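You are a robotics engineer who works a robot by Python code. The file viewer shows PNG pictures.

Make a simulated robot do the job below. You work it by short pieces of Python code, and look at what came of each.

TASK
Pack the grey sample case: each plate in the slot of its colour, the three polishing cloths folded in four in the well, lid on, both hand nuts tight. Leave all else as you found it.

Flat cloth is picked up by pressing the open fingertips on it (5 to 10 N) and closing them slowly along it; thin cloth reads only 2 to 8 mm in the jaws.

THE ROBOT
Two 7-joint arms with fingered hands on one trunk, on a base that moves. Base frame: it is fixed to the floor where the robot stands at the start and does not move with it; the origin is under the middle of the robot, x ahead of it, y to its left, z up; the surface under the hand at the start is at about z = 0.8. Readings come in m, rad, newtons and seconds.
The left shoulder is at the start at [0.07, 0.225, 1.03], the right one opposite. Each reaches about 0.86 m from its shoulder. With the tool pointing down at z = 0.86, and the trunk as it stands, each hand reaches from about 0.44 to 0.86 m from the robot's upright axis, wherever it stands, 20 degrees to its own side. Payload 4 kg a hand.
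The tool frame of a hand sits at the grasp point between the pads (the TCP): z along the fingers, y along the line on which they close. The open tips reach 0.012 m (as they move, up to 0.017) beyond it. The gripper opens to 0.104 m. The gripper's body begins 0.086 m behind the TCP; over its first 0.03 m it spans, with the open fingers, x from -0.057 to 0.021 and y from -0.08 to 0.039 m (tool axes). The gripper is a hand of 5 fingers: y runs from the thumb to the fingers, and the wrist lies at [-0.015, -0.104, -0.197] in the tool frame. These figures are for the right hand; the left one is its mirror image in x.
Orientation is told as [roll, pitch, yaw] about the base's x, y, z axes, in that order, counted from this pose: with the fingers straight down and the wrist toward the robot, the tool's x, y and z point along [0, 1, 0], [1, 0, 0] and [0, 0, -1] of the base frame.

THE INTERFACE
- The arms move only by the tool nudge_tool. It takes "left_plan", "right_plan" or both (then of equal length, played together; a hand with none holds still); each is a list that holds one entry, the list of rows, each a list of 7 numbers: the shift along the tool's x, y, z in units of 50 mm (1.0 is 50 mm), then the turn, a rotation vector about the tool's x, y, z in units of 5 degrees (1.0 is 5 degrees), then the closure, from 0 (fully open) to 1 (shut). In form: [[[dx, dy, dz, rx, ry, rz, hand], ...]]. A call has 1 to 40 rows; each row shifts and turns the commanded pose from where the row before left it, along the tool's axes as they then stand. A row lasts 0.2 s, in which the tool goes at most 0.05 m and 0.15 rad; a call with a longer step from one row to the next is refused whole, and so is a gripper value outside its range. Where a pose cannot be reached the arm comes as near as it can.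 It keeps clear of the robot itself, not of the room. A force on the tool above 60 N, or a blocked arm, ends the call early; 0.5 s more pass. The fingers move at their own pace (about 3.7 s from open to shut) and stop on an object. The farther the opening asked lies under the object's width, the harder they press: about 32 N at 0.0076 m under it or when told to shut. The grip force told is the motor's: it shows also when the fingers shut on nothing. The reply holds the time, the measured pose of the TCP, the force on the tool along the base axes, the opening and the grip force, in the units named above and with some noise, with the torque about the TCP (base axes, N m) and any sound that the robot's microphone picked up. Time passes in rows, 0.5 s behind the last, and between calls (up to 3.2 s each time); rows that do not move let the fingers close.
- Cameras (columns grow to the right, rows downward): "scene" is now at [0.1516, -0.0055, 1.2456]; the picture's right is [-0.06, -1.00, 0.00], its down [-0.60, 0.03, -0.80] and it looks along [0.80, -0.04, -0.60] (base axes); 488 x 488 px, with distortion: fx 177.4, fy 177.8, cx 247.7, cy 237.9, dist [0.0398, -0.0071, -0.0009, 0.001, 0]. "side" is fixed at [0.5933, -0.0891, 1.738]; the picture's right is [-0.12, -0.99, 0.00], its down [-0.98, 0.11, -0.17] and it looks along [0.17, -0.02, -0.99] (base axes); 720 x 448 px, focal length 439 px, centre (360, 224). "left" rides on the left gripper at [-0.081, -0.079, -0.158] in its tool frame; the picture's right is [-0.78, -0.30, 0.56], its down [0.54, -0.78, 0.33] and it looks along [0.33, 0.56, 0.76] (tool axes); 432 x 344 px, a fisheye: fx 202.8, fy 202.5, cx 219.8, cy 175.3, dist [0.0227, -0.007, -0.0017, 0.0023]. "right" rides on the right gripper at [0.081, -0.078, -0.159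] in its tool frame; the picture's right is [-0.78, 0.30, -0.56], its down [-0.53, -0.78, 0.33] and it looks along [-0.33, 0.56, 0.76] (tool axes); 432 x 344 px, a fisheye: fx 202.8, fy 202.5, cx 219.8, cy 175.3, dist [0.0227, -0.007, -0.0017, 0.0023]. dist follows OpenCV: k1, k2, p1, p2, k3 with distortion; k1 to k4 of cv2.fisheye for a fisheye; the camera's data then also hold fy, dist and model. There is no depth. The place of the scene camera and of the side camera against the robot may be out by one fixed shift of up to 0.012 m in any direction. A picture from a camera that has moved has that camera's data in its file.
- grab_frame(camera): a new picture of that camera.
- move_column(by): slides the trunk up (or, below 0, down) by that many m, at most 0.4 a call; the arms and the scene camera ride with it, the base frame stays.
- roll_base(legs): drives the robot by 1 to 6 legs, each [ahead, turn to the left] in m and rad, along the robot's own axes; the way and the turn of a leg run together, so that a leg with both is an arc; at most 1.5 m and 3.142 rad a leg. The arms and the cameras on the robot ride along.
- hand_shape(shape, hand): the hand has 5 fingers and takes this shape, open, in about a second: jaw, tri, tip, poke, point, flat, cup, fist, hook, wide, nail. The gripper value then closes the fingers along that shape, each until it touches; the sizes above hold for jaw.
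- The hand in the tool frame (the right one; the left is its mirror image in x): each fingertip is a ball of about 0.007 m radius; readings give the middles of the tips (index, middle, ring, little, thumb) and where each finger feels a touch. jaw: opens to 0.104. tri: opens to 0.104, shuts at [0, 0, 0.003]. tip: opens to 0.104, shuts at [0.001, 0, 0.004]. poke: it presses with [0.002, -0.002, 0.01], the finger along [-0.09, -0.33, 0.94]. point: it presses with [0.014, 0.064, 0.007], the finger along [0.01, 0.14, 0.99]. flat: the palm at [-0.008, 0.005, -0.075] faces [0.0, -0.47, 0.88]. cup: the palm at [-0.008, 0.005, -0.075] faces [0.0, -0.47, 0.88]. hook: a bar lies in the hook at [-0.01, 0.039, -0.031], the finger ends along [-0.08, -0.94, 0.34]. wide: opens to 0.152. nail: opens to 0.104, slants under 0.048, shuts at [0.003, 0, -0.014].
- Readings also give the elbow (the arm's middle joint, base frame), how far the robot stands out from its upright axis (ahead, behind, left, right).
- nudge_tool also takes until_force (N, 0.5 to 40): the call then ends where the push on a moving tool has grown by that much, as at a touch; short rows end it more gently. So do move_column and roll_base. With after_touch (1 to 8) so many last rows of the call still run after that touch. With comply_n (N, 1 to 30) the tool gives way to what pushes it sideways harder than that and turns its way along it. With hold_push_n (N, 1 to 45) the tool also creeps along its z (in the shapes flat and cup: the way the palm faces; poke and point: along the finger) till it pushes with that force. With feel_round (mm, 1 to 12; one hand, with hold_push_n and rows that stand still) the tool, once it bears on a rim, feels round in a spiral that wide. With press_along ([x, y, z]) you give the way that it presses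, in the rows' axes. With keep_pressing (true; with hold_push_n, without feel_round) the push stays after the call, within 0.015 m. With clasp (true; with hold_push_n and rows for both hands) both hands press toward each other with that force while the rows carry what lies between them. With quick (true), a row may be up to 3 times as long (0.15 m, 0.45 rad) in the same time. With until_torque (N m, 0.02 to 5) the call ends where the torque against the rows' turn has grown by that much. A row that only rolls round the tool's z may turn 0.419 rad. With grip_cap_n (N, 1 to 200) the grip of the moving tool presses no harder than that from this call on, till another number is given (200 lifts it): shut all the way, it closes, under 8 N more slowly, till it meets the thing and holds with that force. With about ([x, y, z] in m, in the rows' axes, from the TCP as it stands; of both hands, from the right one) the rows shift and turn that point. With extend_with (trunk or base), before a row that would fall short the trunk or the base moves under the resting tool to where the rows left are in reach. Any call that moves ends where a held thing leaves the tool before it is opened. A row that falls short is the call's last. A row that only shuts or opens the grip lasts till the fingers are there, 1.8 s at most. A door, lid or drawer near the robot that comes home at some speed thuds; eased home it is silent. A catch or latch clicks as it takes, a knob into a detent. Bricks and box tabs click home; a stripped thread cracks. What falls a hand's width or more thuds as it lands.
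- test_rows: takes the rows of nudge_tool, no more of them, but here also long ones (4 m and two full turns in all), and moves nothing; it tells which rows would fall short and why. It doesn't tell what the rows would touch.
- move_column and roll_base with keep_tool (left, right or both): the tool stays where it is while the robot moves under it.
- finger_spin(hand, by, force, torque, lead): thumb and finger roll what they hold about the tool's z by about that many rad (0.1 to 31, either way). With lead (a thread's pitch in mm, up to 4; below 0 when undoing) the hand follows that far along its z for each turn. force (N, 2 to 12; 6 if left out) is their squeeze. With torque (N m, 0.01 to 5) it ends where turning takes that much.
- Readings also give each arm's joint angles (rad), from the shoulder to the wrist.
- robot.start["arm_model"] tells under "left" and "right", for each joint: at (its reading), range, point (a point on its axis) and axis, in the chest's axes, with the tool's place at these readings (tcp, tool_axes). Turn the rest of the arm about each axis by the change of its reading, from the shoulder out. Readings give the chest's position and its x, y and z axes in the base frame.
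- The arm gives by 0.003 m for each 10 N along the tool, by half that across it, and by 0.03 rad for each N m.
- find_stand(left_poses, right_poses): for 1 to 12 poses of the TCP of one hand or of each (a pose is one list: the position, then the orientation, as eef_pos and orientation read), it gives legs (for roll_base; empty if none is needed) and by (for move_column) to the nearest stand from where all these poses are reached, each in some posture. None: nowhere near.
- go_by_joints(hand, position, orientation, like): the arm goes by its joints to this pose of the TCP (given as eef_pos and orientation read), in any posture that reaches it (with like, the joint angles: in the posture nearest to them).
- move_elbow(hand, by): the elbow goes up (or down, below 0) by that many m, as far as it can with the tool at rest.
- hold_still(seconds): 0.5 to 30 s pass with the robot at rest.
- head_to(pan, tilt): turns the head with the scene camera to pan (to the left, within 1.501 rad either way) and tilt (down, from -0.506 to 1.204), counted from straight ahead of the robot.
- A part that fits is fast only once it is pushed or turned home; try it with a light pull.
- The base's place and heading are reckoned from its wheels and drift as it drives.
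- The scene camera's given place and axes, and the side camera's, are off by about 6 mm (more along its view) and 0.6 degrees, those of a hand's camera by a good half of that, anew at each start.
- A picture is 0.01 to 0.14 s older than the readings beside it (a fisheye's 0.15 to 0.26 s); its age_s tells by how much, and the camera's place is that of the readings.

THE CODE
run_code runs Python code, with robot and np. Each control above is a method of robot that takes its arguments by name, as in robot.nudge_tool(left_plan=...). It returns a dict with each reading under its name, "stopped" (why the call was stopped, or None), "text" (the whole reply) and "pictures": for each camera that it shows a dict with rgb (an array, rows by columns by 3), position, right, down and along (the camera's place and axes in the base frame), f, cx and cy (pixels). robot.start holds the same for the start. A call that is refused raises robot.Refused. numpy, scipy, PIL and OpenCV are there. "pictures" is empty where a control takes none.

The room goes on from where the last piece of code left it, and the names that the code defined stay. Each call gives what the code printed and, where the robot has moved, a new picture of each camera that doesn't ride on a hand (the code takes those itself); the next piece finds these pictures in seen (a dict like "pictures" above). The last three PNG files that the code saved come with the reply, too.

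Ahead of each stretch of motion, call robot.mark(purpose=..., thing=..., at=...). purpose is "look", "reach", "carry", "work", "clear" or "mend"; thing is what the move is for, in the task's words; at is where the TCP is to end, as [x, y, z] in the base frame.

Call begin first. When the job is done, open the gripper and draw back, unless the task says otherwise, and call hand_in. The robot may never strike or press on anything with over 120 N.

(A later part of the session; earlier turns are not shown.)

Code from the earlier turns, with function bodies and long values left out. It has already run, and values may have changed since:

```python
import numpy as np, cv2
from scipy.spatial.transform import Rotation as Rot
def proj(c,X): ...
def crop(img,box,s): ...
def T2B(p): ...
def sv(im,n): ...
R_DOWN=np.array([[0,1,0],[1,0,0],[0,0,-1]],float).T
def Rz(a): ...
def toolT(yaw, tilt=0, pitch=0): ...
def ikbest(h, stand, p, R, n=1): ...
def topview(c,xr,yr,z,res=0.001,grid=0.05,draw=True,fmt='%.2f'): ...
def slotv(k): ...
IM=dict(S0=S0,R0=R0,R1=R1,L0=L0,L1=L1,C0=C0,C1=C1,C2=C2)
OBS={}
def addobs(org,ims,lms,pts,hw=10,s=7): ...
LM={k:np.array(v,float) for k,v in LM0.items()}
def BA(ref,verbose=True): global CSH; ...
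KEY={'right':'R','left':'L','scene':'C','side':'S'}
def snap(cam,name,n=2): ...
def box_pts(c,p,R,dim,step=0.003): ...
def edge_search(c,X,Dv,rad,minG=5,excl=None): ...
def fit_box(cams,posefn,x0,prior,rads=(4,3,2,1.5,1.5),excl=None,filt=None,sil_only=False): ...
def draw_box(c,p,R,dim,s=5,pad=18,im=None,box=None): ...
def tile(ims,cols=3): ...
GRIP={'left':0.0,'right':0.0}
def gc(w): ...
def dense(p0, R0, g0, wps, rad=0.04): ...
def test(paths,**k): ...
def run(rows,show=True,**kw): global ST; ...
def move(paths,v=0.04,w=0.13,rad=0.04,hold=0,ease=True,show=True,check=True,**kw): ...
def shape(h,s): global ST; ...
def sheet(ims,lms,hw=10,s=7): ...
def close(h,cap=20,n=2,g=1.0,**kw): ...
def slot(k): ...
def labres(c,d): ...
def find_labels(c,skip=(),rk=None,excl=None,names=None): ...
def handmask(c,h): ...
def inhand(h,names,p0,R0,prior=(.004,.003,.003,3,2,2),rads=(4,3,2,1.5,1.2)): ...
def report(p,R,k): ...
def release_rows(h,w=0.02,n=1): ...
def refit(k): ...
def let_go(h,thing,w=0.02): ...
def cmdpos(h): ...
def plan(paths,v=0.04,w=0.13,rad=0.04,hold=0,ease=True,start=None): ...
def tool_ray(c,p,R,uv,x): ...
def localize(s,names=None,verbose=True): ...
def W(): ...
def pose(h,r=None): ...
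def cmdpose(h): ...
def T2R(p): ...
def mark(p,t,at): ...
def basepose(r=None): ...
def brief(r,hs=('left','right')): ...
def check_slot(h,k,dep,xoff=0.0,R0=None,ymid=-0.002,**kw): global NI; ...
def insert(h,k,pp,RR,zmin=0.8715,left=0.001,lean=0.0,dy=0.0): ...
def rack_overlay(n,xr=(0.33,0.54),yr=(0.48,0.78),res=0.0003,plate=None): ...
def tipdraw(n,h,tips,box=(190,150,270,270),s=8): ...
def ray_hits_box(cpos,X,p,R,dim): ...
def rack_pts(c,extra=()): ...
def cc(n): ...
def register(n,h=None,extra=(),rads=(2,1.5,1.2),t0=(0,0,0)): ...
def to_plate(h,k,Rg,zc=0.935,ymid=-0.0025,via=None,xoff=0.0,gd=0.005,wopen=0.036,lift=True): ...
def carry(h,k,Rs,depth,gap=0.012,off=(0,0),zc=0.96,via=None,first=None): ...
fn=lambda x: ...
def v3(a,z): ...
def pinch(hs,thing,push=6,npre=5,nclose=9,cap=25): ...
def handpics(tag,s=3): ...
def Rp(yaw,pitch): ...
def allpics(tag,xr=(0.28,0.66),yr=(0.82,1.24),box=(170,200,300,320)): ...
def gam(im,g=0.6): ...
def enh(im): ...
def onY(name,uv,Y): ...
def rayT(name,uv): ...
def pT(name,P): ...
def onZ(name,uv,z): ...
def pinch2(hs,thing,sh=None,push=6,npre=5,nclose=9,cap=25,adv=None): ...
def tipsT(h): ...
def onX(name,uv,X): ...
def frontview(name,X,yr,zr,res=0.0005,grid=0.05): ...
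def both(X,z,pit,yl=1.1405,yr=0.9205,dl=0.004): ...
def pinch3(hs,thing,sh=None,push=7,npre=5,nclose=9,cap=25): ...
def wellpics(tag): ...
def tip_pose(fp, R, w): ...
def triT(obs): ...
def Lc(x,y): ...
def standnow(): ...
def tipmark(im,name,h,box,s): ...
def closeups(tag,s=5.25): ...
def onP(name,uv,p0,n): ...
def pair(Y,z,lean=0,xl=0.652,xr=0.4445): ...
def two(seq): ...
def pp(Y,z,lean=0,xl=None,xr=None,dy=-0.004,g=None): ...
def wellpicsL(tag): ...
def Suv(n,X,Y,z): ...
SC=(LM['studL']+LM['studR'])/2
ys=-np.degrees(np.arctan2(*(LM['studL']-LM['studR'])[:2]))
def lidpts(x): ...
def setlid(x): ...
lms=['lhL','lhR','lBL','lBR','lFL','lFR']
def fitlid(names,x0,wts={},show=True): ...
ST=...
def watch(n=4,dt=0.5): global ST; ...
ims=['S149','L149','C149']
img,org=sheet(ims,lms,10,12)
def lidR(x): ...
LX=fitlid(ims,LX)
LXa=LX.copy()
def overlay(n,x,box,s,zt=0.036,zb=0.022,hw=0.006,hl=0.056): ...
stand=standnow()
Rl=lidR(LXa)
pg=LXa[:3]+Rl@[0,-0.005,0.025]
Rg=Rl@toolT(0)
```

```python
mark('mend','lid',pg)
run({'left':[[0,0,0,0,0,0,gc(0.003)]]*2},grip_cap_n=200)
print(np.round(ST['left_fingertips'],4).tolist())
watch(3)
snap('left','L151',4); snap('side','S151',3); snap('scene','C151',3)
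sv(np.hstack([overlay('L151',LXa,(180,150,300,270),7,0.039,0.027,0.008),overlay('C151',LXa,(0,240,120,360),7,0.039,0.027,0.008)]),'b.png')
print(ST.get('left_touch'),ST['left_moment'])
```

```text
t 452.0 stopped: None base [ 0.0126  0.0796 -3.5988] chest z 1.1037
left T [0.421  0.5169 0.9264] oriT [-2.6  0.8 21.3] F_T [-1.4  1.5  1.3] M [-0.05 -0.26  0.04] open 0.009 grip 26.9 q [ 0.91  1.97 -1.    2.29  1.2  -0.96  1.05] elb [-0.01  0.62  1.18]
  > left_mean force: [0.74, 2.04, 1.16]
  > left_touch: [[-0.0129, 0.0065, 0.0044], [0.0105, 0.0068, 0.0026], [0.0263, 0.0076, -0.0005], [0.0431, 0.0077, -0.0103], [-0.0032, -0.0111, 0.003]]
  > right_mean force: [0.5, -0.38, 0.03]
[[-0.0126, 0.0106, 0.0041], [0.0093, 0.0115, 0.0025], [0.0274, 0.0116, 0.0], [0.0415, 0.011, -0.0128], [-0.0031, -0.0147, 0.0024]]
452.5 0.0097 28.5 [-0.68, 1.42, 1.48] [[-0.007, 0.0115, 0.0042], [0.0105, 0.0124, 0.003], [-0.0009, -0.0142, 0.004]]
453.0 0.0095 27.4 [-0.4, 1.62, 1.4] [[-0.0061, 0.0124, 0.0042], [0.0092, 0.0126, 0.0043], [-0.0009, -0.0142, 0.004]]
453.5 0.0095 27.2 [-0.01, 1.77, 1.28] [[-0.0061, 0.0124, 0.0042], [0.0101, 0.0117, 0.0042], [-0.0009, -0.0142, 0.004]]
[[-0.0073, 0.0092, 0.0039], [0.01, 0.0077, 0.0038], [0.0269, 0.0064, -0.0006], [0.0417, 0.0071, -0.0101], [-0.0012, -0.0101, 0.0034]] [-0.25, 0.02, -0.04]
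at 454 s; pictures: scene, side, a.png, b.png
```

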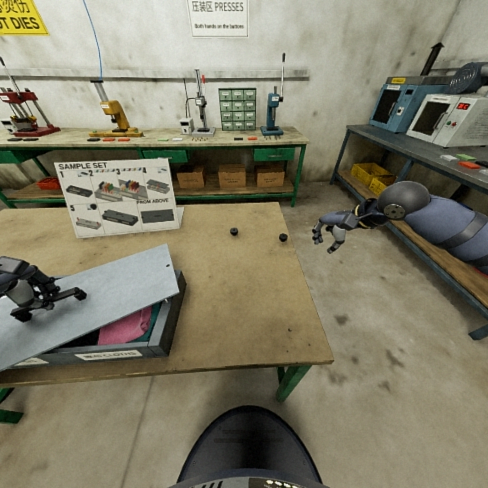

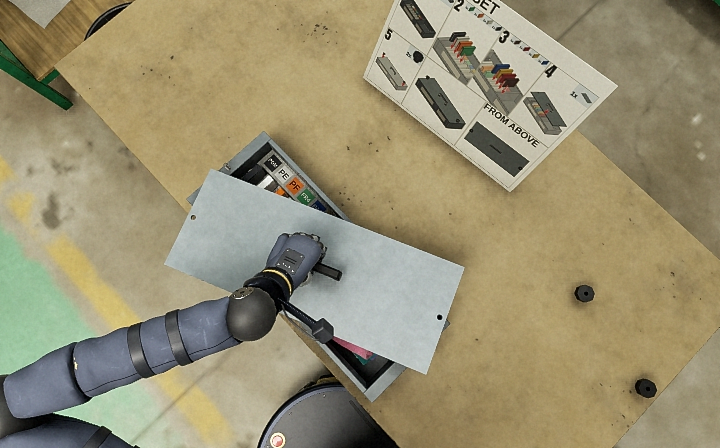

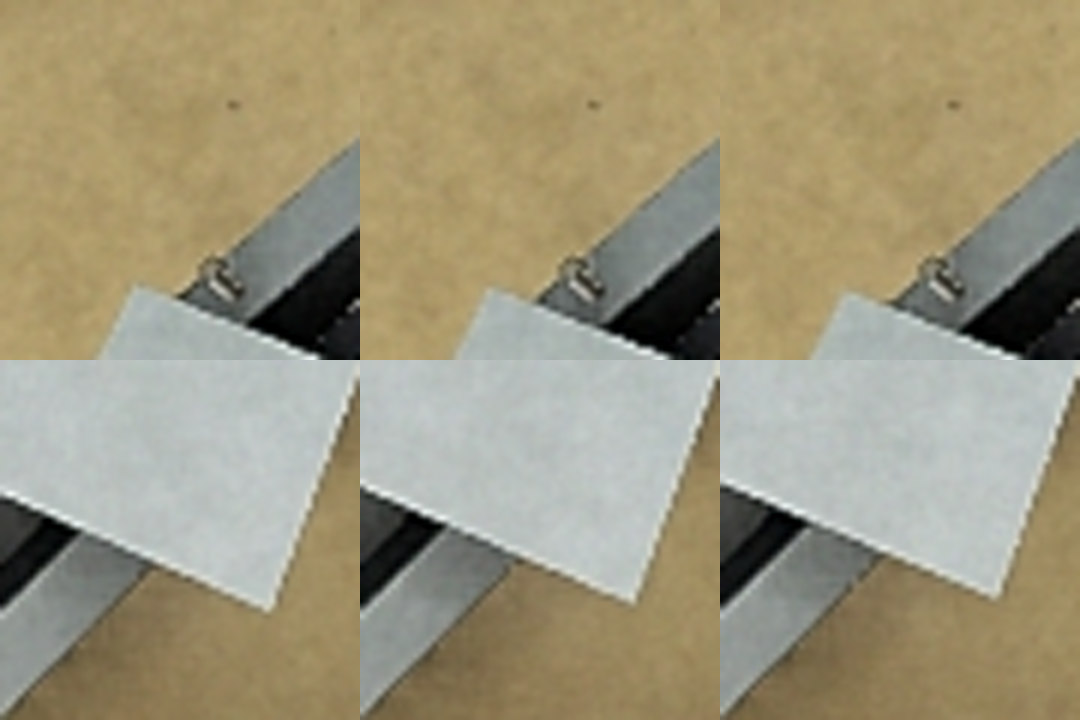

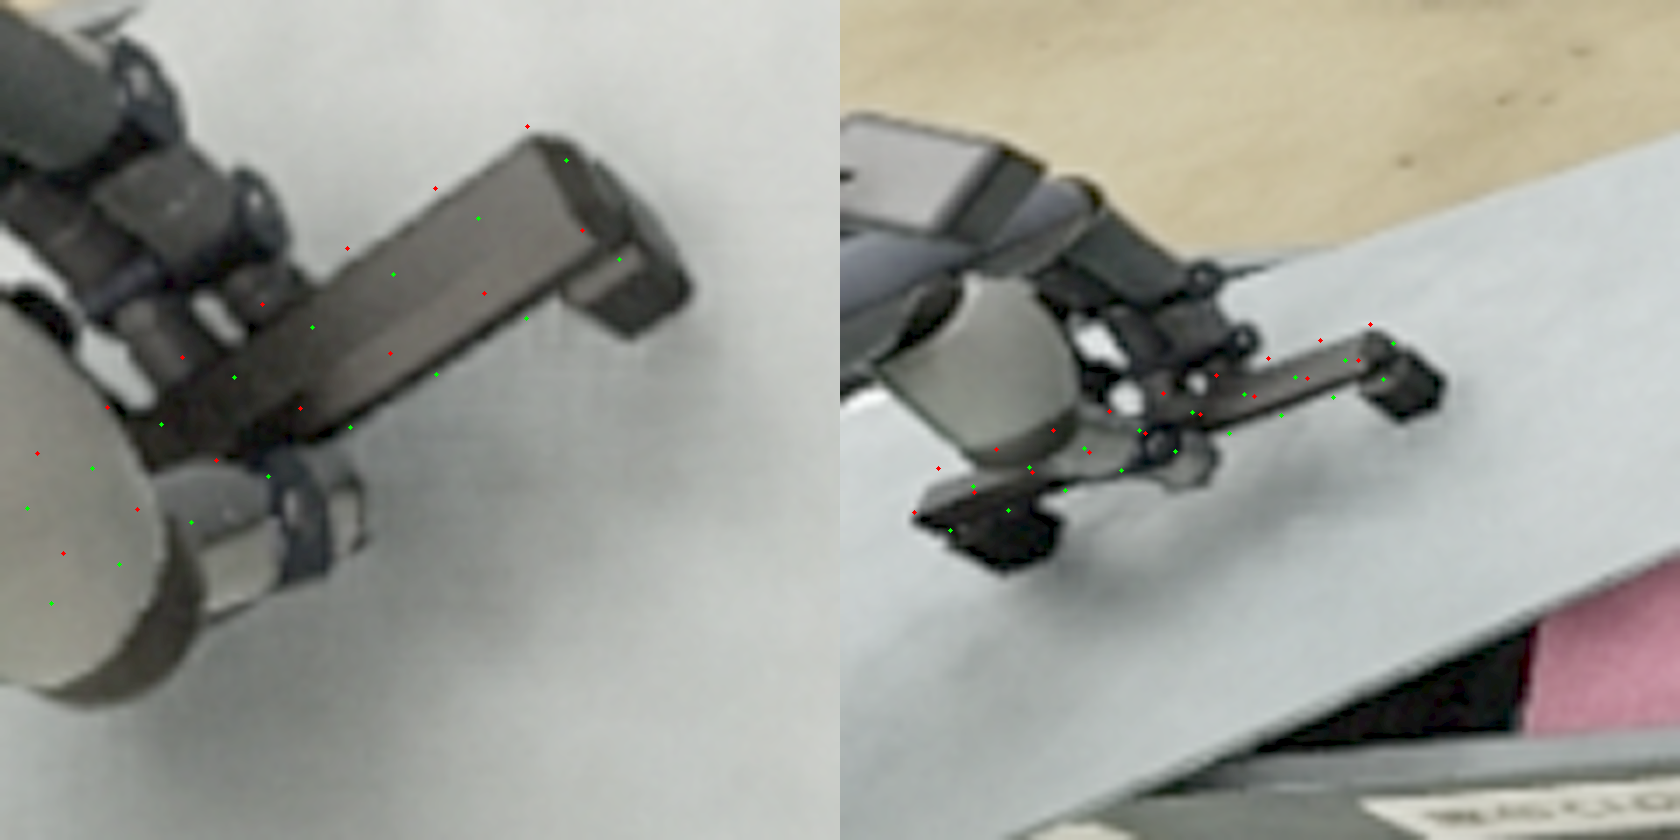

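```python
pc,Rc=cmdpose('left')
mark('mend','lid',(pc[0],pc[1],0.954))
move({'left':[((pc[0],pc[1],0.954),toolT(21.3),None)]},v=0.004,w=0.02)
watch(4)
print(ST.get('left_touch'),ST['left_moment'])
```

```text
t 455.6 stopped: None base [ 0.0126  0.0795 -3.5988] chest z 1.1037
left T [0.4216 0.5165 0.9535] oriT [-0.3  0.1 21.4] F_T [ 1.7  0.1 -7.6] M [-0.12  0.06  0.13] open 0.0093 grip 26.8 q [ 0.92  1.96 -0.89  2.3   1.25 -1.06  1.02] elb [-0.01  0.62  1.18]
  > left_touch: [[-0.0071, 0.0095, 0.004], [0.0105, 0.0075, 0.0031], [0.0254, 0.0051, -0.0008], -, [-0.0007, -0.0093, 0.0033]]
456.1 0.0093 26.3 [1.27, -1.24, -7.42] [[-0.0054, 0.0126, 0.0037], [0.0115, 0.0122, 0.0034], [-0.0008, -0.0139, 0.0026]]
456.6 0.0093 27.1 [1.26, -1.25, -7.45] [[-0.0054, 0.0126, 0.0037], [0.0115, 0.0122, 0.0034], [-0.0008, -0.0139, 0.0026]]
457.1 0.0093 26.8 [1.27, -1.24, -7.45] [[-0.0054, 0.0126, 0.0037], [0.0115, 0.0122, 0.0034], [-0.0008, -0.0139, 0.0026]]
457.6 0.0093 26.3 [1.27, -1.25, -7.46] [[-0.0054, 0.0126, 0.0037], [0.0115, 0.0122, 0.0034], [-0.0008, -0.0139, 0.0026]]
[[-0.0072, 0.009, 0.0034], [0.0099, 0.0077, 0.0035], [0.0252, 0.0058, 0.001], None, [-0.0003, -0.0107, 0.0031]] [-0.03, 0.14, 0.13]
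at 458 s; pictures: scene, side, a.png
```

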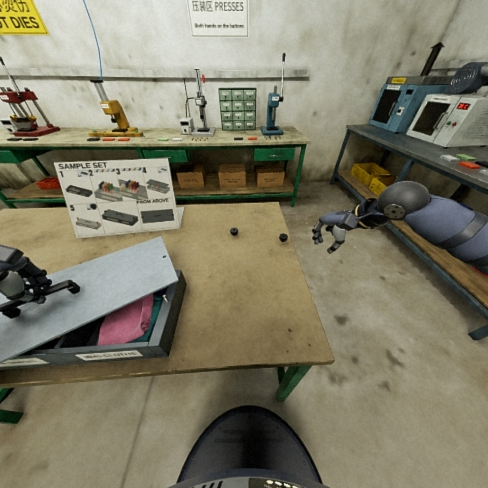

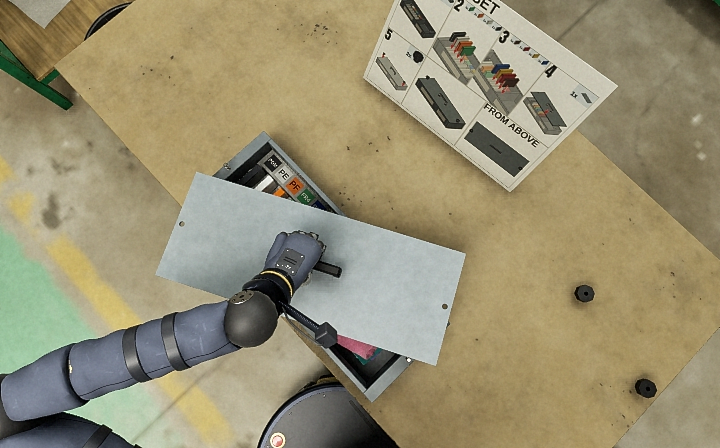

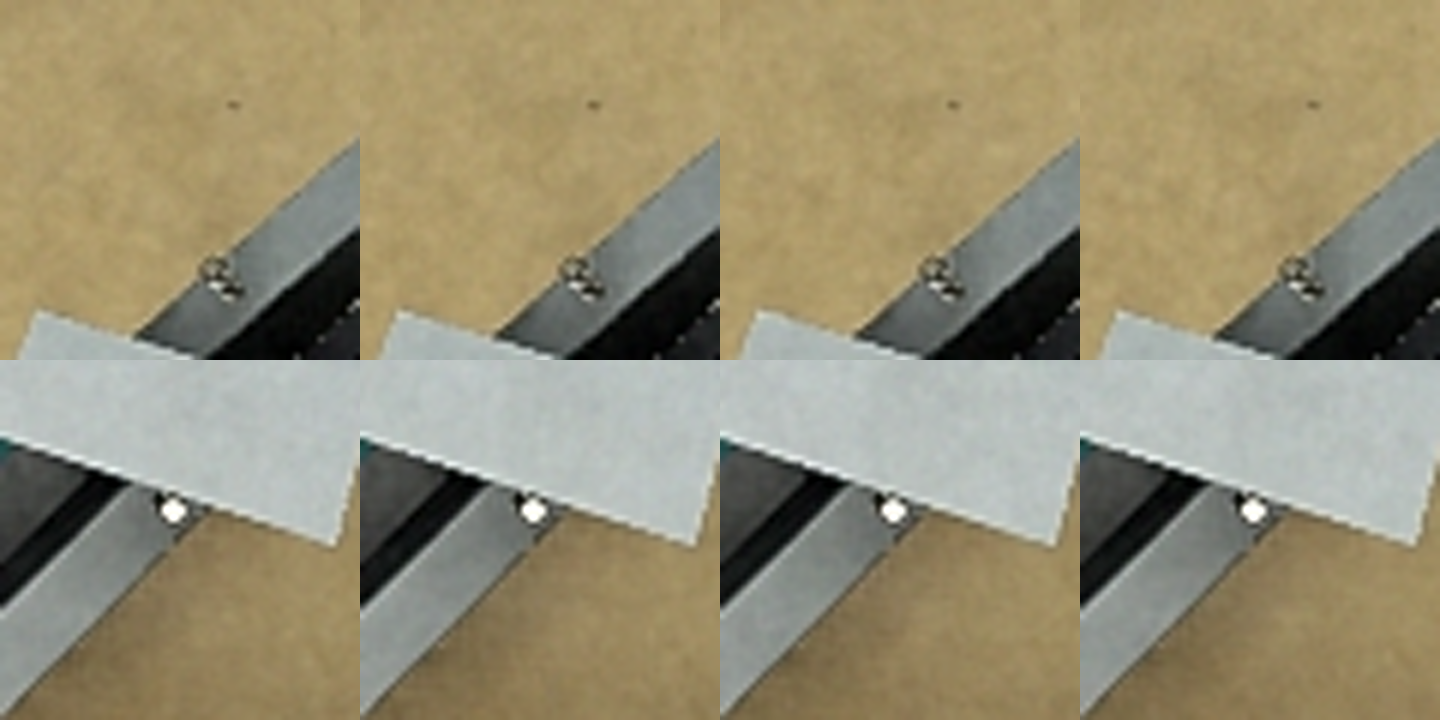

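```python
for cam,n in (('scene','C152'),('left','L152'),('side','S152')): snap(cam,n,5)
OBS['S152']={'lhL':np.array([181.5,224]),'lhR':np.array([444.5,306.5]),'lBL':np.array([196,171.5]),'lBR':np.array([465,253.5]),'lFL':np.array([155.5,276.]),'lFR':np.array([436,366])}
OBS['C152']={'lhR':np.array([164,256]),'lBR':np.array([161.5,235.5]),'lFR':np.array([178,281.5])}
LX=fitlid(['S152','C152'],np.array([0.42,0.52,0.93,27,0,0]),show=False)
ims=['S152','L152','C152']; img,org=sheet(ims,lms,10,12); sv(img,'c.png')
```

```text
lid centre [0.4184 0.5201 0.9273] yaw,about y,about x [27.88 -0.13 -1.1 ] rms 0.58
{'hL': [0.2977, 0.7483, 0.9223], 'hR': [0.5391, 0.2919, 0.9322], 'BL': [0.3842, 0.8077, 0.9223], 'BR': [0.637, 0.33, 0.9327], 'FL': [0.1998, 0.7102, 0.9219], 'FR': [0.4526, 0.2324, 0.9322]}
at 458 s; pictures: c.png
```

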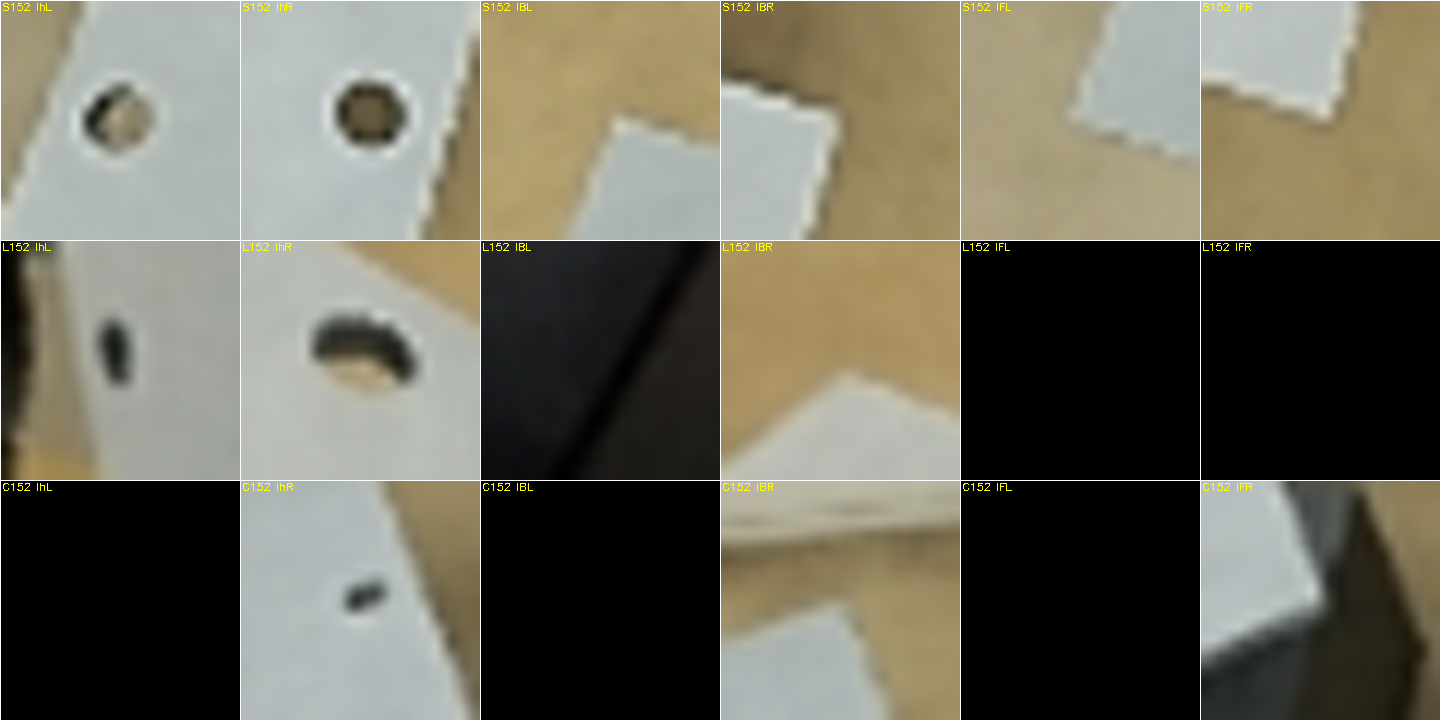

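```python
OBS['S152']={};OBS['C152']={}
addobs(org,ims,lms,[(118,118),(371,114),(616,116),(842,117),(1070,118),(1333,122),(118,352),(364,355),(849,371),(365,596),(844,601),(1325,603)],10,12)
LX=fitlid(ims,LX)
def lidgoal(x,xg,base=None):
    p,R=base or pose('left'); dR=lidR(xg)@lidR(x).T; return xg[:3]+dR@(p-x[:3]),dR@R
XG=np.array([SC[0],SC[1],0.921,ys,0,0])
pt,Rt=lidgoal(LX,XG); print(pt,Rot.from_matrix(Rt@R_DOWN.T).as_euler('xyz',degrees=True))
mark('carry','lid',pt)
move({'left':[(pt+[0,0,0.004],Rt,None),(pt,Rt,None)]},v=0.003,w=0.035,hold=2)
for cam,n in (('scene','C153'),('left','L153'),('side','S153')): snap(cam,n,5)
setlid(XG); ims=['S153','L153','C153']; img,org=sheet(ims,lms,10,12); sv(img,'c.png')
```

```text
lid centre [0.4193 0.5197 0.9276] yaw,about y,about x [27.79  0.89 -0.89] rms 0.21
{'hL': [0.2989, 0.7481, 0.9236], 'hR': [0.5398, 0.2914, 0.9316], 'BL': [0.3855, 0.8074, 0.9218], 'BR': [0.6377, 0.3293, 0.9302], 'FL': [0.201, 0.7102, 0.925], 'FR': [0.4532, 0.2321, 0.9334]}
S152 {'lhL': [-0.2, -0.1], 'lhR': [0.1, -0.0], 'lBL': [0.3, -0.1], 'lBR': [0.2, -0.3], 'lFL': [-0.1, 0.2], 'lFR': [0.2, 0.6]}
L152 {'lhL': [0.0, -0.2], 'lhR': [-0.1, 0.1], 'lBR': [-0.1, 0.1]}
C152 {'lhR': [-0.2, -0.2], 'lBR': [-0.0, -0.0], 'lFR': [-0.0, 0.4]}
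[0.4307 0.522  0.9468] [ 0.698  -0.671  -7.3895]
t 462.1 stopped: None base [ 0.0126  0.0795 -3.5988] chest z 1.1036
left T [0.4308 0.5228 0.9463] oriT [ 0.6 -0.4 -7.4] F_T [-0.2 -0.6 -7.7] M [ 0.04 -0.13  0.25] open 0.0087 grip 23.7 q [ 0.96  1.99 -1.    2.15  1.63 -0.8   0.21] elb [-0.02  0.61  1.18]
  > left_mean force: [-0.58, -0.12, -7.65]
  > left_touch: [[-0.008, 0.0082, 0.0044], [0.0098, 0.0069, 0.0035], [0.0269, 0.0063, -0.0003], -, [0.0005, -0.0099, 0.0029]]
  > right_mean force: [0.35, -0.52, 0.19]
at 462 s; pictures: scene, side, c.png
```

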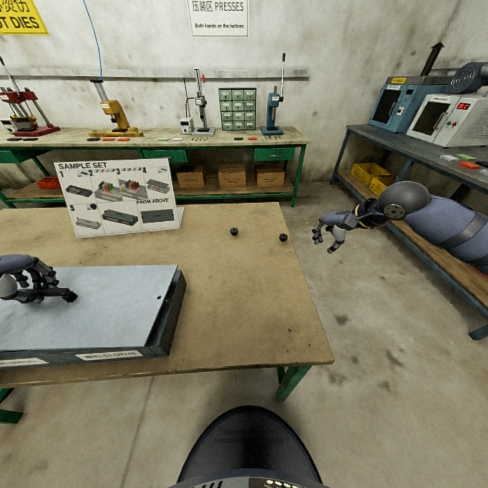

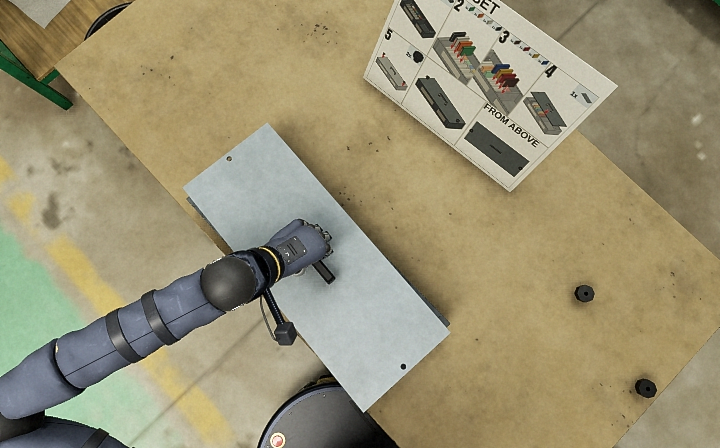

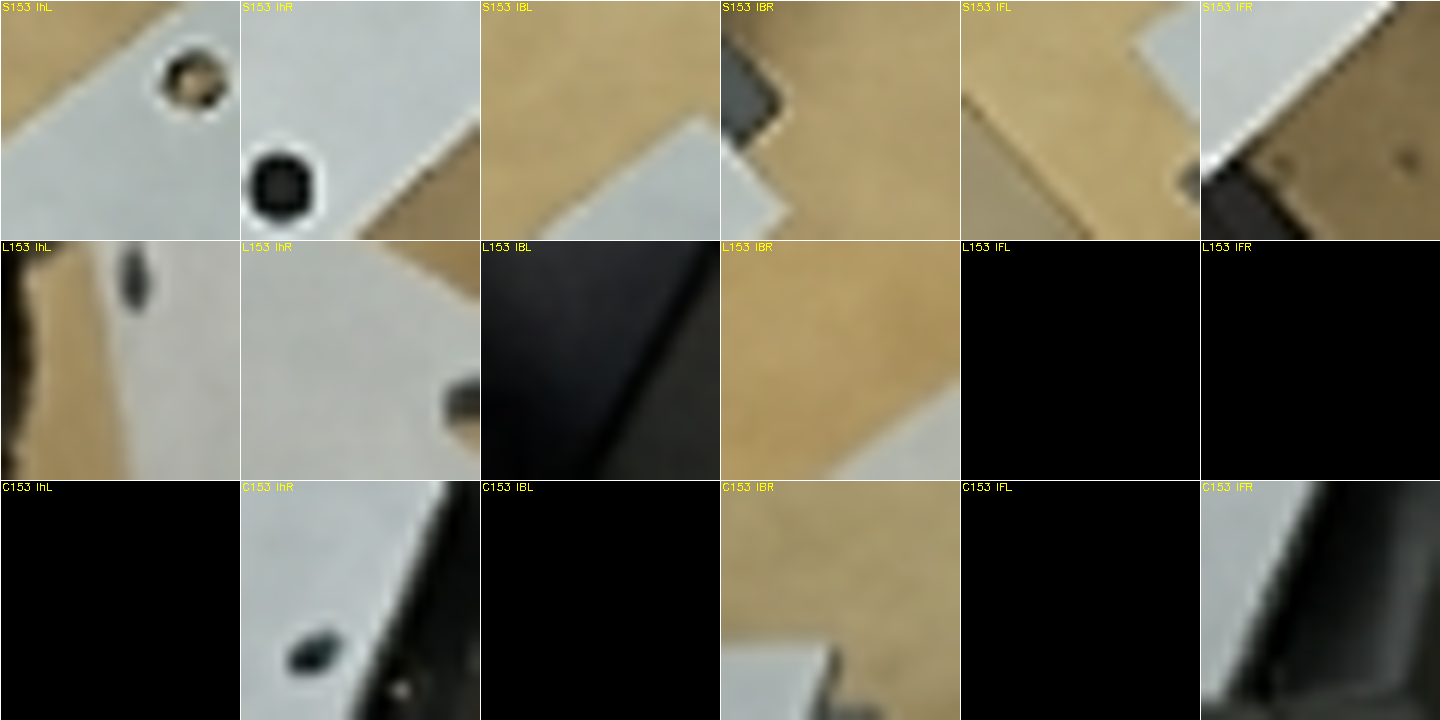

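```python
watch(4)
print(ST.get('left_touch'),ST['left_moment'])
```

```text
462.6 0.0087 24.3 [-0.48, -0.12, -7.7] [[-0.0073, 0.0117, 0.0044], [0.01, 0.0115, 0.0046], [-0.0008, -0.0152, 0.003]]
463.1 0.0087 24.3 [0.04, -0.1, -7.94] [[-0.0073, 0.0117, 0.0044], [0.01, 0.0115, 0.0046], [-0.0008, -0.0152, 0.003]]
463.6 0.0087 23.8 [0.24, 0.08, -8.14] [[-0.0073, 0.0117, 0.0044], [0.01, 0.0115, 0.0046], [-0.0008, -0.0152, 0.003]]
464.1 0.0087 24.1 [0.26, 0.09, -8.14] [[-0.0073, 0.0117, 0.0044], [0.01, 0.0115, 0.0046], [-0.0008, -0.0152, 0.003]]
[[-0.008, 0.0078, 0.0043], [0.0104, 0.0068, 0.0045], [0.0276, 0.0056, -0.0009], None, [-0.0012, -0.0103, 0.0025]] [-0.2, 0.01, 0.11]
at 464 s; pictures: scene, side, a.png
```

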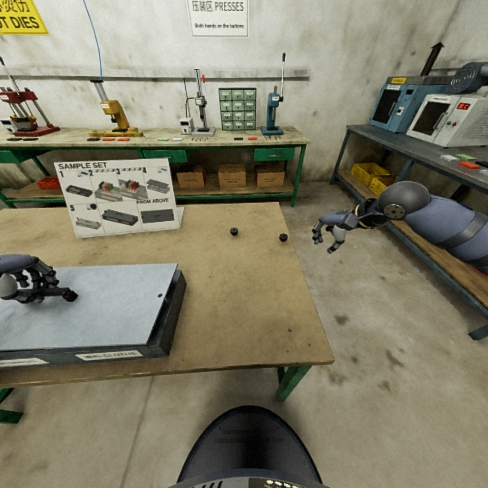

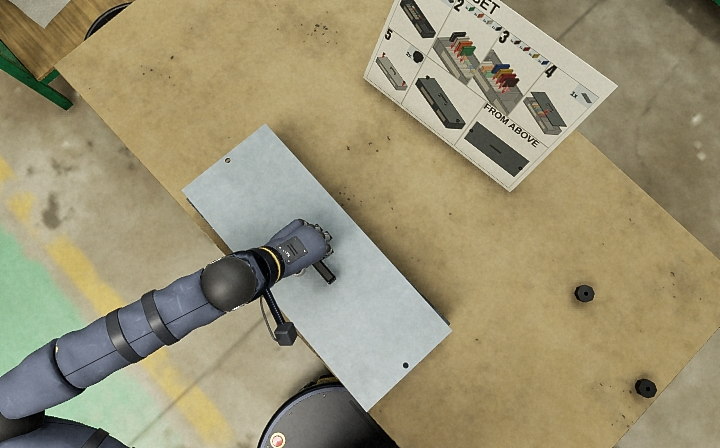

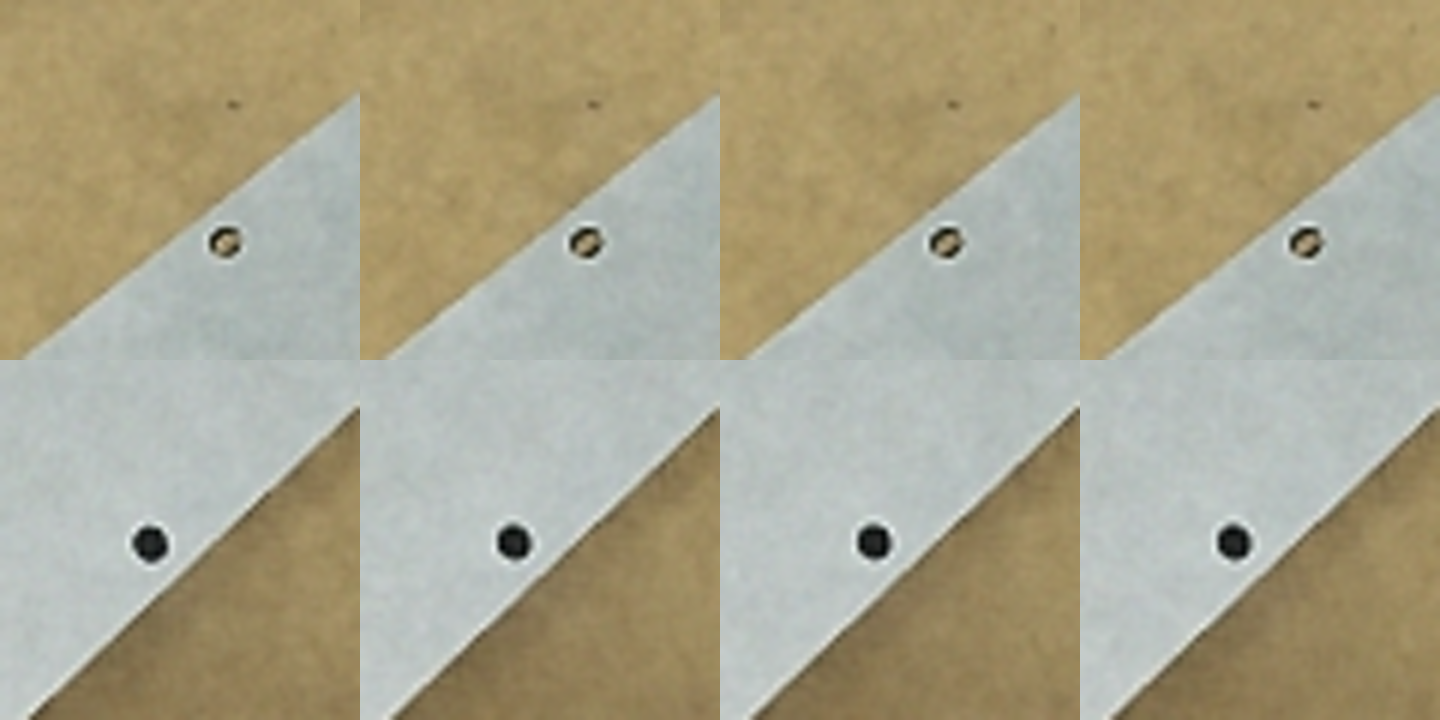

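```python
for cam,n in (('scene','C154'),('left','L154'),('side','S154')): snap(cam,n,6)
setlid(np.array([0.4307,0.5263,0.921,-3.4,0,0])); ims=['S154','L154','C154']; img,org=sheet(ims,lms,10,12); sv(img,'c.png')
```

```text
at 464 s; pictures: c.png
```

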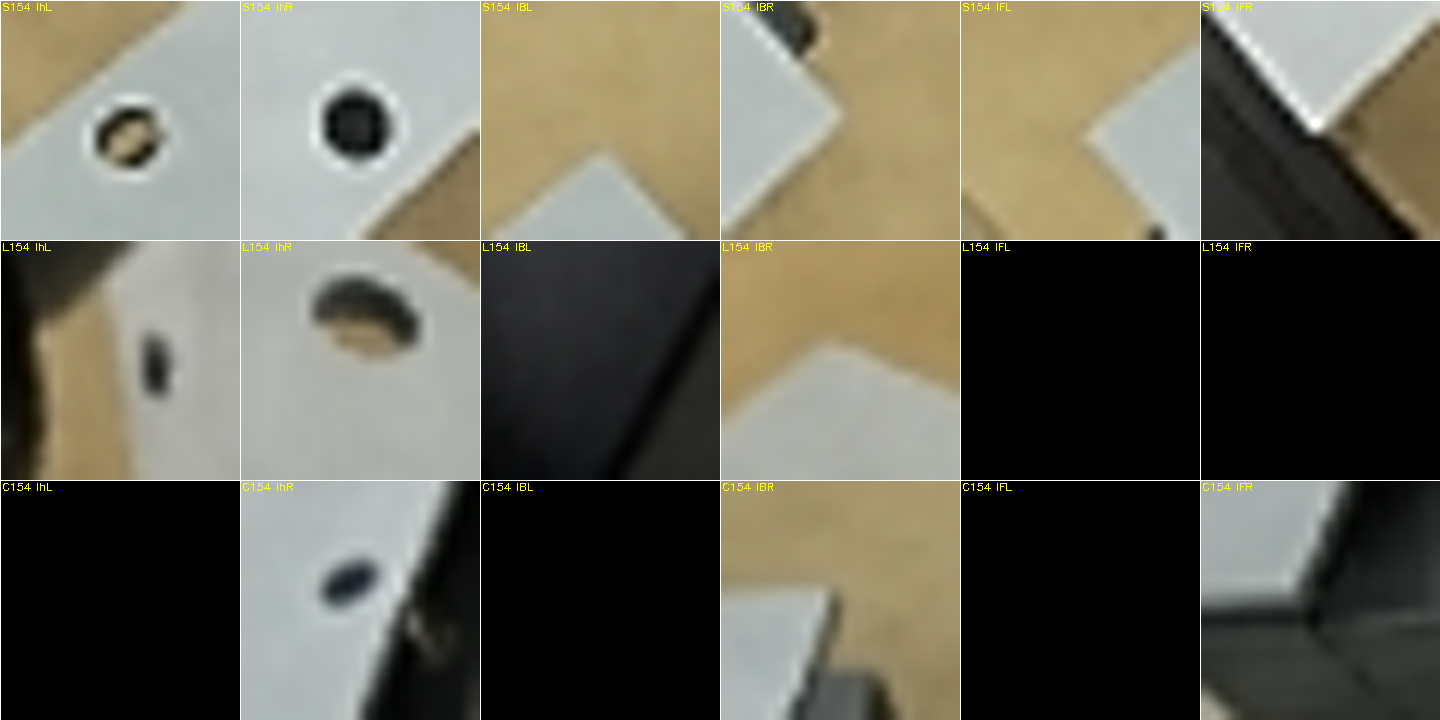

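```python
addobs(org,ims,lms,[(129,137),(356,124),(603,149),(846,115),(1084,139),(1316,136),(157,367),(366,317),(830,340),(349,583),(836,585),(1296,599)],10,12)
LX=fitlid(ims,np.array([0.4307,0.5263,0.921,-3.4,0,0]))
im_=np.mean([IM[n]['rgb'].astype(float) for n in ('S129','S131','S144','S145','S146','S147','S148','S143','S142')],0)
c_=dict(cc('S146')); c_['rgb']=im_.astype(np.uint8)
tl=[]
for k in ('studL','studR'):
    for z in (0.907,0.880):
        p=LM[k]; t=topview(c_,(p[0]-0.02,p[0]+0.02),(p[1]-0.02,p[1]+0.02),z,0.04/440,0.01).copy()
        cv2.circle(t,(220,220),44,(255,0,0),1); tl.append(t)
sv(np.hstack(tl),'a.png'); print(LM['studL'],LM['studR'])
```

```text
lid centre [0.4295 0.5266 0.9202] yaw,about y,about x [-3.3   1.16 -1.42] rms 0.28
{'hL': [0.4442, 0.7843, 0.9138], 'hR': [0.4148, 0.2689, 0.9266], 'BL': [0.549, 0.7904, 0.9114], 'BR': [0.5182, 0.2508, 0.9248], 'FL': [0.3408, 0.8024, 0.9156], 'FR': [0.31, 0.2628, 0.929]}
S154 {'lhL': [0.0, -0.2], 'lhR': [0.1, -0.2], 'lBL': [0.3, -0.0], 'lBR': [0.3, -0.5], 'lFL': [-0.3, 0.5], 'lFR': [0.1, 0.4]}
L154 {'lhL': [-0.0, -0.3], 'lhR': [0.0, -0.1], 'lBR': [-0.0, 0.3]}
C154 {'lhR': [0.0, -0.1], 'lBR': [-0.0, -0.4], 'lFR': [-0.3, 0.7]}
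[0.4353 0.7847 0.9075] [0.4261 0.2679 0.9065]
at 464 s; pictures: a.png
```

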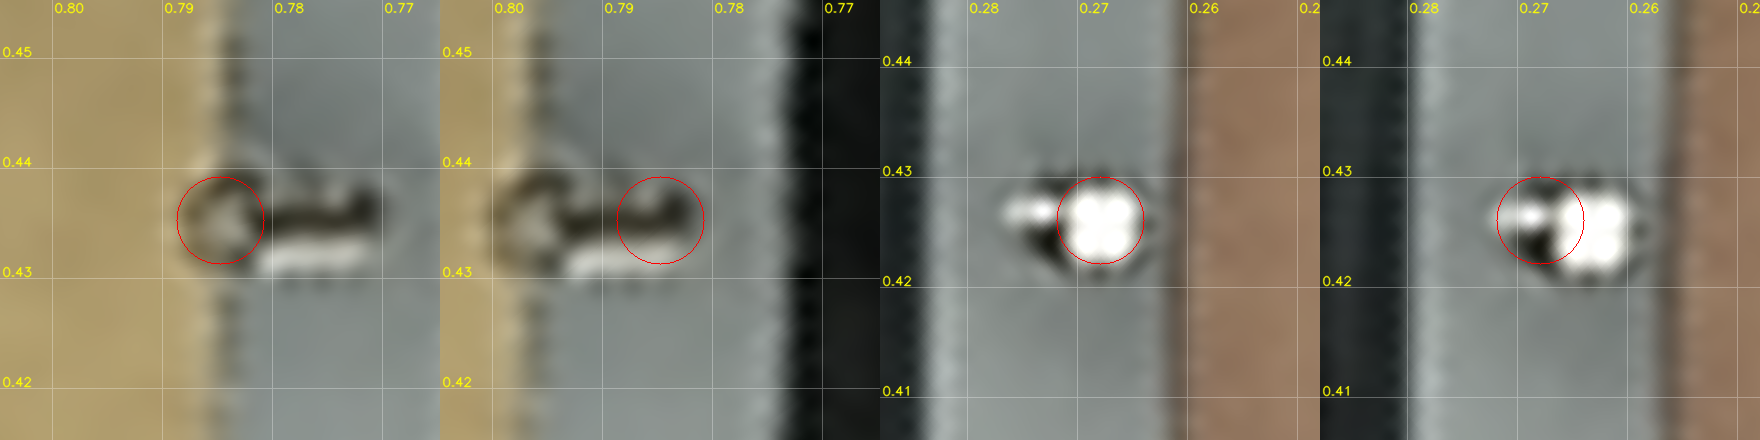

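```python
SL=np.array([0.4350,0.7845,0.907]); SR=np.array([0.4258,0.2679,0.907]); SC=(SL+SR)/2
X1=np.array([LX[0],LX[1],0.9215,LX[3],0,0]); XG=np.array([SC[0],SC[1],0.9205,ys,0,0])
b_=cmdpose('left'); p1,R1=lidgoal(LX,X1,b_); p2,R2=lidgoal(LX,XG,b_)
mark('carry','lid',p2)
move({'left':[(p1,R1,None),(p2,R2,None)]},v=0.002,w=0.008,rad=0.001,hold=3)
def lidlook(tag,x0):
    global ims,org
    for cam in ('scene','left','side'): snap(cam,KEY[cam]+tag,6)
    setlid(x0); ims=[k+tag for k in 'SLC']; img,org=sheet(ims,lms,10,12); sv(img,'c.png')
lidlook('155',XG)
```

```text
t 467.0 stopped: None base [ 0.0126  0.0795 -3.5988] chest z 1.1036
left T [0.4309 0.5212 0.9469] oriT [ 2.1 -1.7 -5.1] F_T [ 1.1  0.7 -7.6] M [-0.18  0.05  0.09] open 0.0089 grip 24.1 q [ 0.95  2.   -1.    2.19  1.53 -0.78  0.32] elb [-0.03  0.61  1.18]
  > left_mean force: [1.13, -0.29, -7.52]
  > left_touch: [[-0.0081, 0.0079, 0.0041], [0.0101, 0.007, 0.0037], [0.0267, 0.006, 0.0005], -, [-0.0009, -0.0099, 0.0034]]
  > right_mean force: [0.34, -0.74, 0.17]
at 467 s; pictures: scene, side, c.png
```

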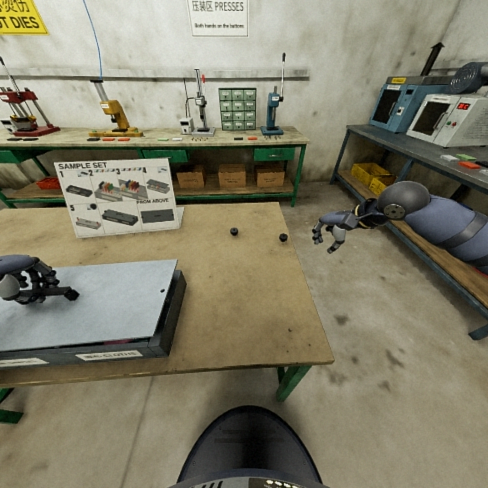

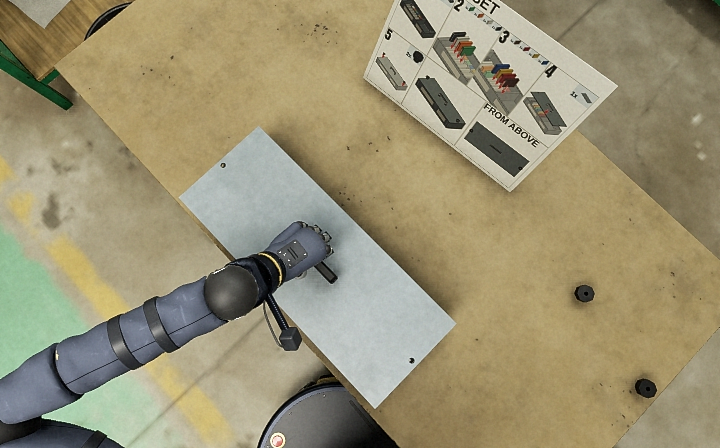

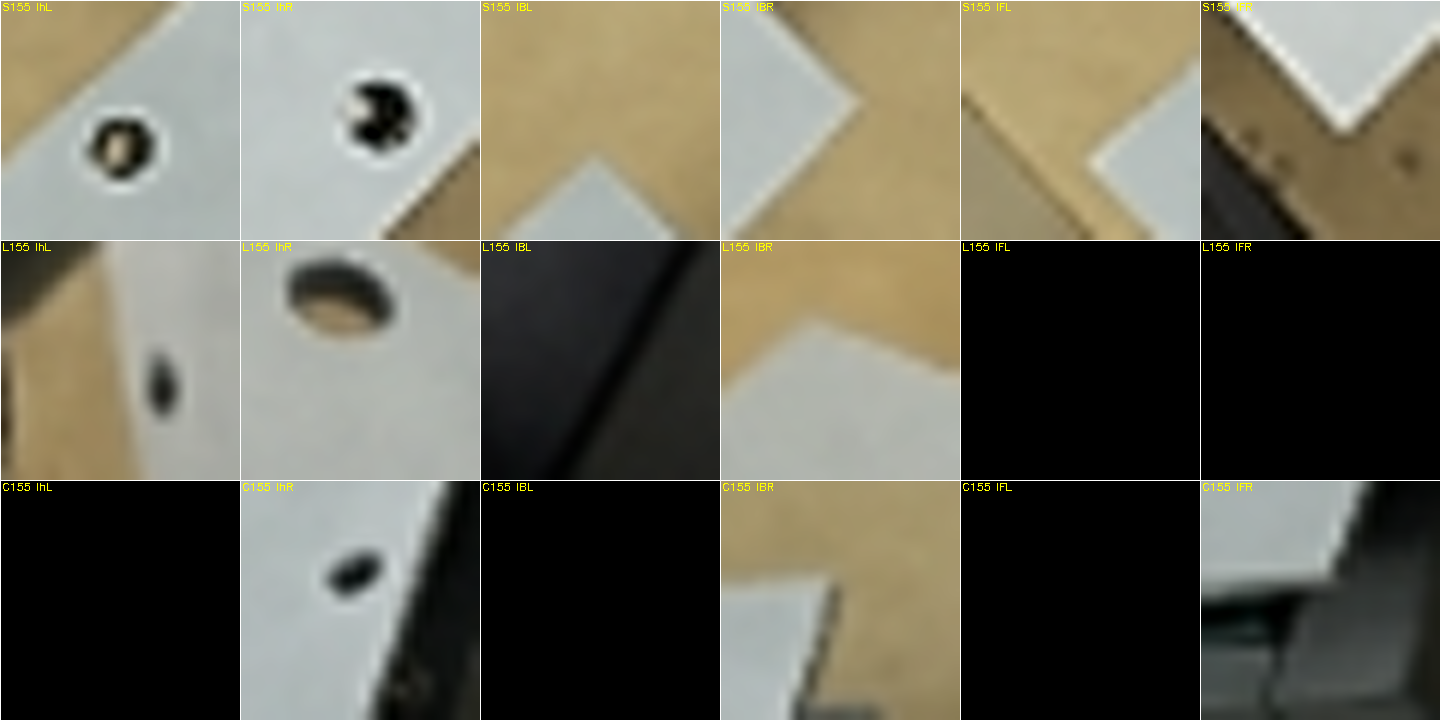

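```python
addobs(org,ims,lms,[(122,148),(381,116),(596,154),(862,102),(1085,163),(1345,137),(164,385),(340,297),(811,319),(354,573),(835,574),(1329,578)],10,12)
LX=fitlid(ims,XG)
P=lidpts(LX); print('L err mm',((P['hL']-SL)*1000).round(1),'R err',((P['hR']-SR)*1000).round(1))
```

```text
lid centre [0.4299 0.5252 0.9203] yaw,about y,about x [-0.31  0.28 -1.37] rms 0.28
{'hL': [0.4313, 0.7833, 0.9141], 'hR': [0.4285, 0.2671, 0.9265], 'BL': [0.5356, 0.7949, 0.9134], 'BR': [0.5327, 0.2544, 0.9263], 'FL': [0.327, 0.796, 0.9144], 'FR': [0.3241, 0.2556, 0.9273]}
S155 {'lhL': [0.1, -0.0], 'lhR': [0.1, -0.0], 'lBL': [0.3, -0.2], 'lBR': [0.4, -0.4], 'lFL': [-0.3, 0.2], 'lFR': [-0.1, 0.6]}
L155 {'lhL': [0.1, -0.0], 'lhR': [-0.1, -0.1], 'lBR': [-0.3, 0.3]}
C155 {'lhR': [-0.0, 0.0], 'lBR': [0.1, -0.3], 'lFR': [-0.1, 0.7]}
L err mm [-3.7 -1.2  7.1] R err [ 2.7 -0.8 19.5]
at 467 s; pictures: none, as the robot has not moved
```

```python
XG=np.array([SC[0],SC[1],LX[2],ys,LX[4],LX[5]])
b_=cmdpose('left'); p2,R2=lidgoal(LX,XG,b_)
mark('carry','lid',p2)
move({'left':[(p2,R2,None)]},v=0.0005,w=0.003,hold=3)
lidlook('156',XG)
```

```text
t 468.9 stopped: None base [ 0.0126  0.0795 -3.5988] chest z 1.1036
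left T [0.4317 0.5218 0.9468] oriT [ 2.  -1.6 -5.5] F_T [ 1.   0.2 -7.6] M [-0.1   0.04  0.14] open 0.0089 grip 23.8 q [ 0.95  2.   -1.    2.18  1.54 -0.78  0.3 ] elb [-0.03  0.61  1.18]
  > left_mean force: [0.67, -0.86, -7.63]
  > left_touch: [[-0.0083, 0.0078, 0.0037], [0.0103, 0.0073, 0.0038], [0.0266, 0.006, -0.0002], -, [-0.0006, -0.0104, 0.0025]]
  > right_mean force: [0.34, -0.74, 0.17]
at 469 s; pictures: scene, side, c.png
```

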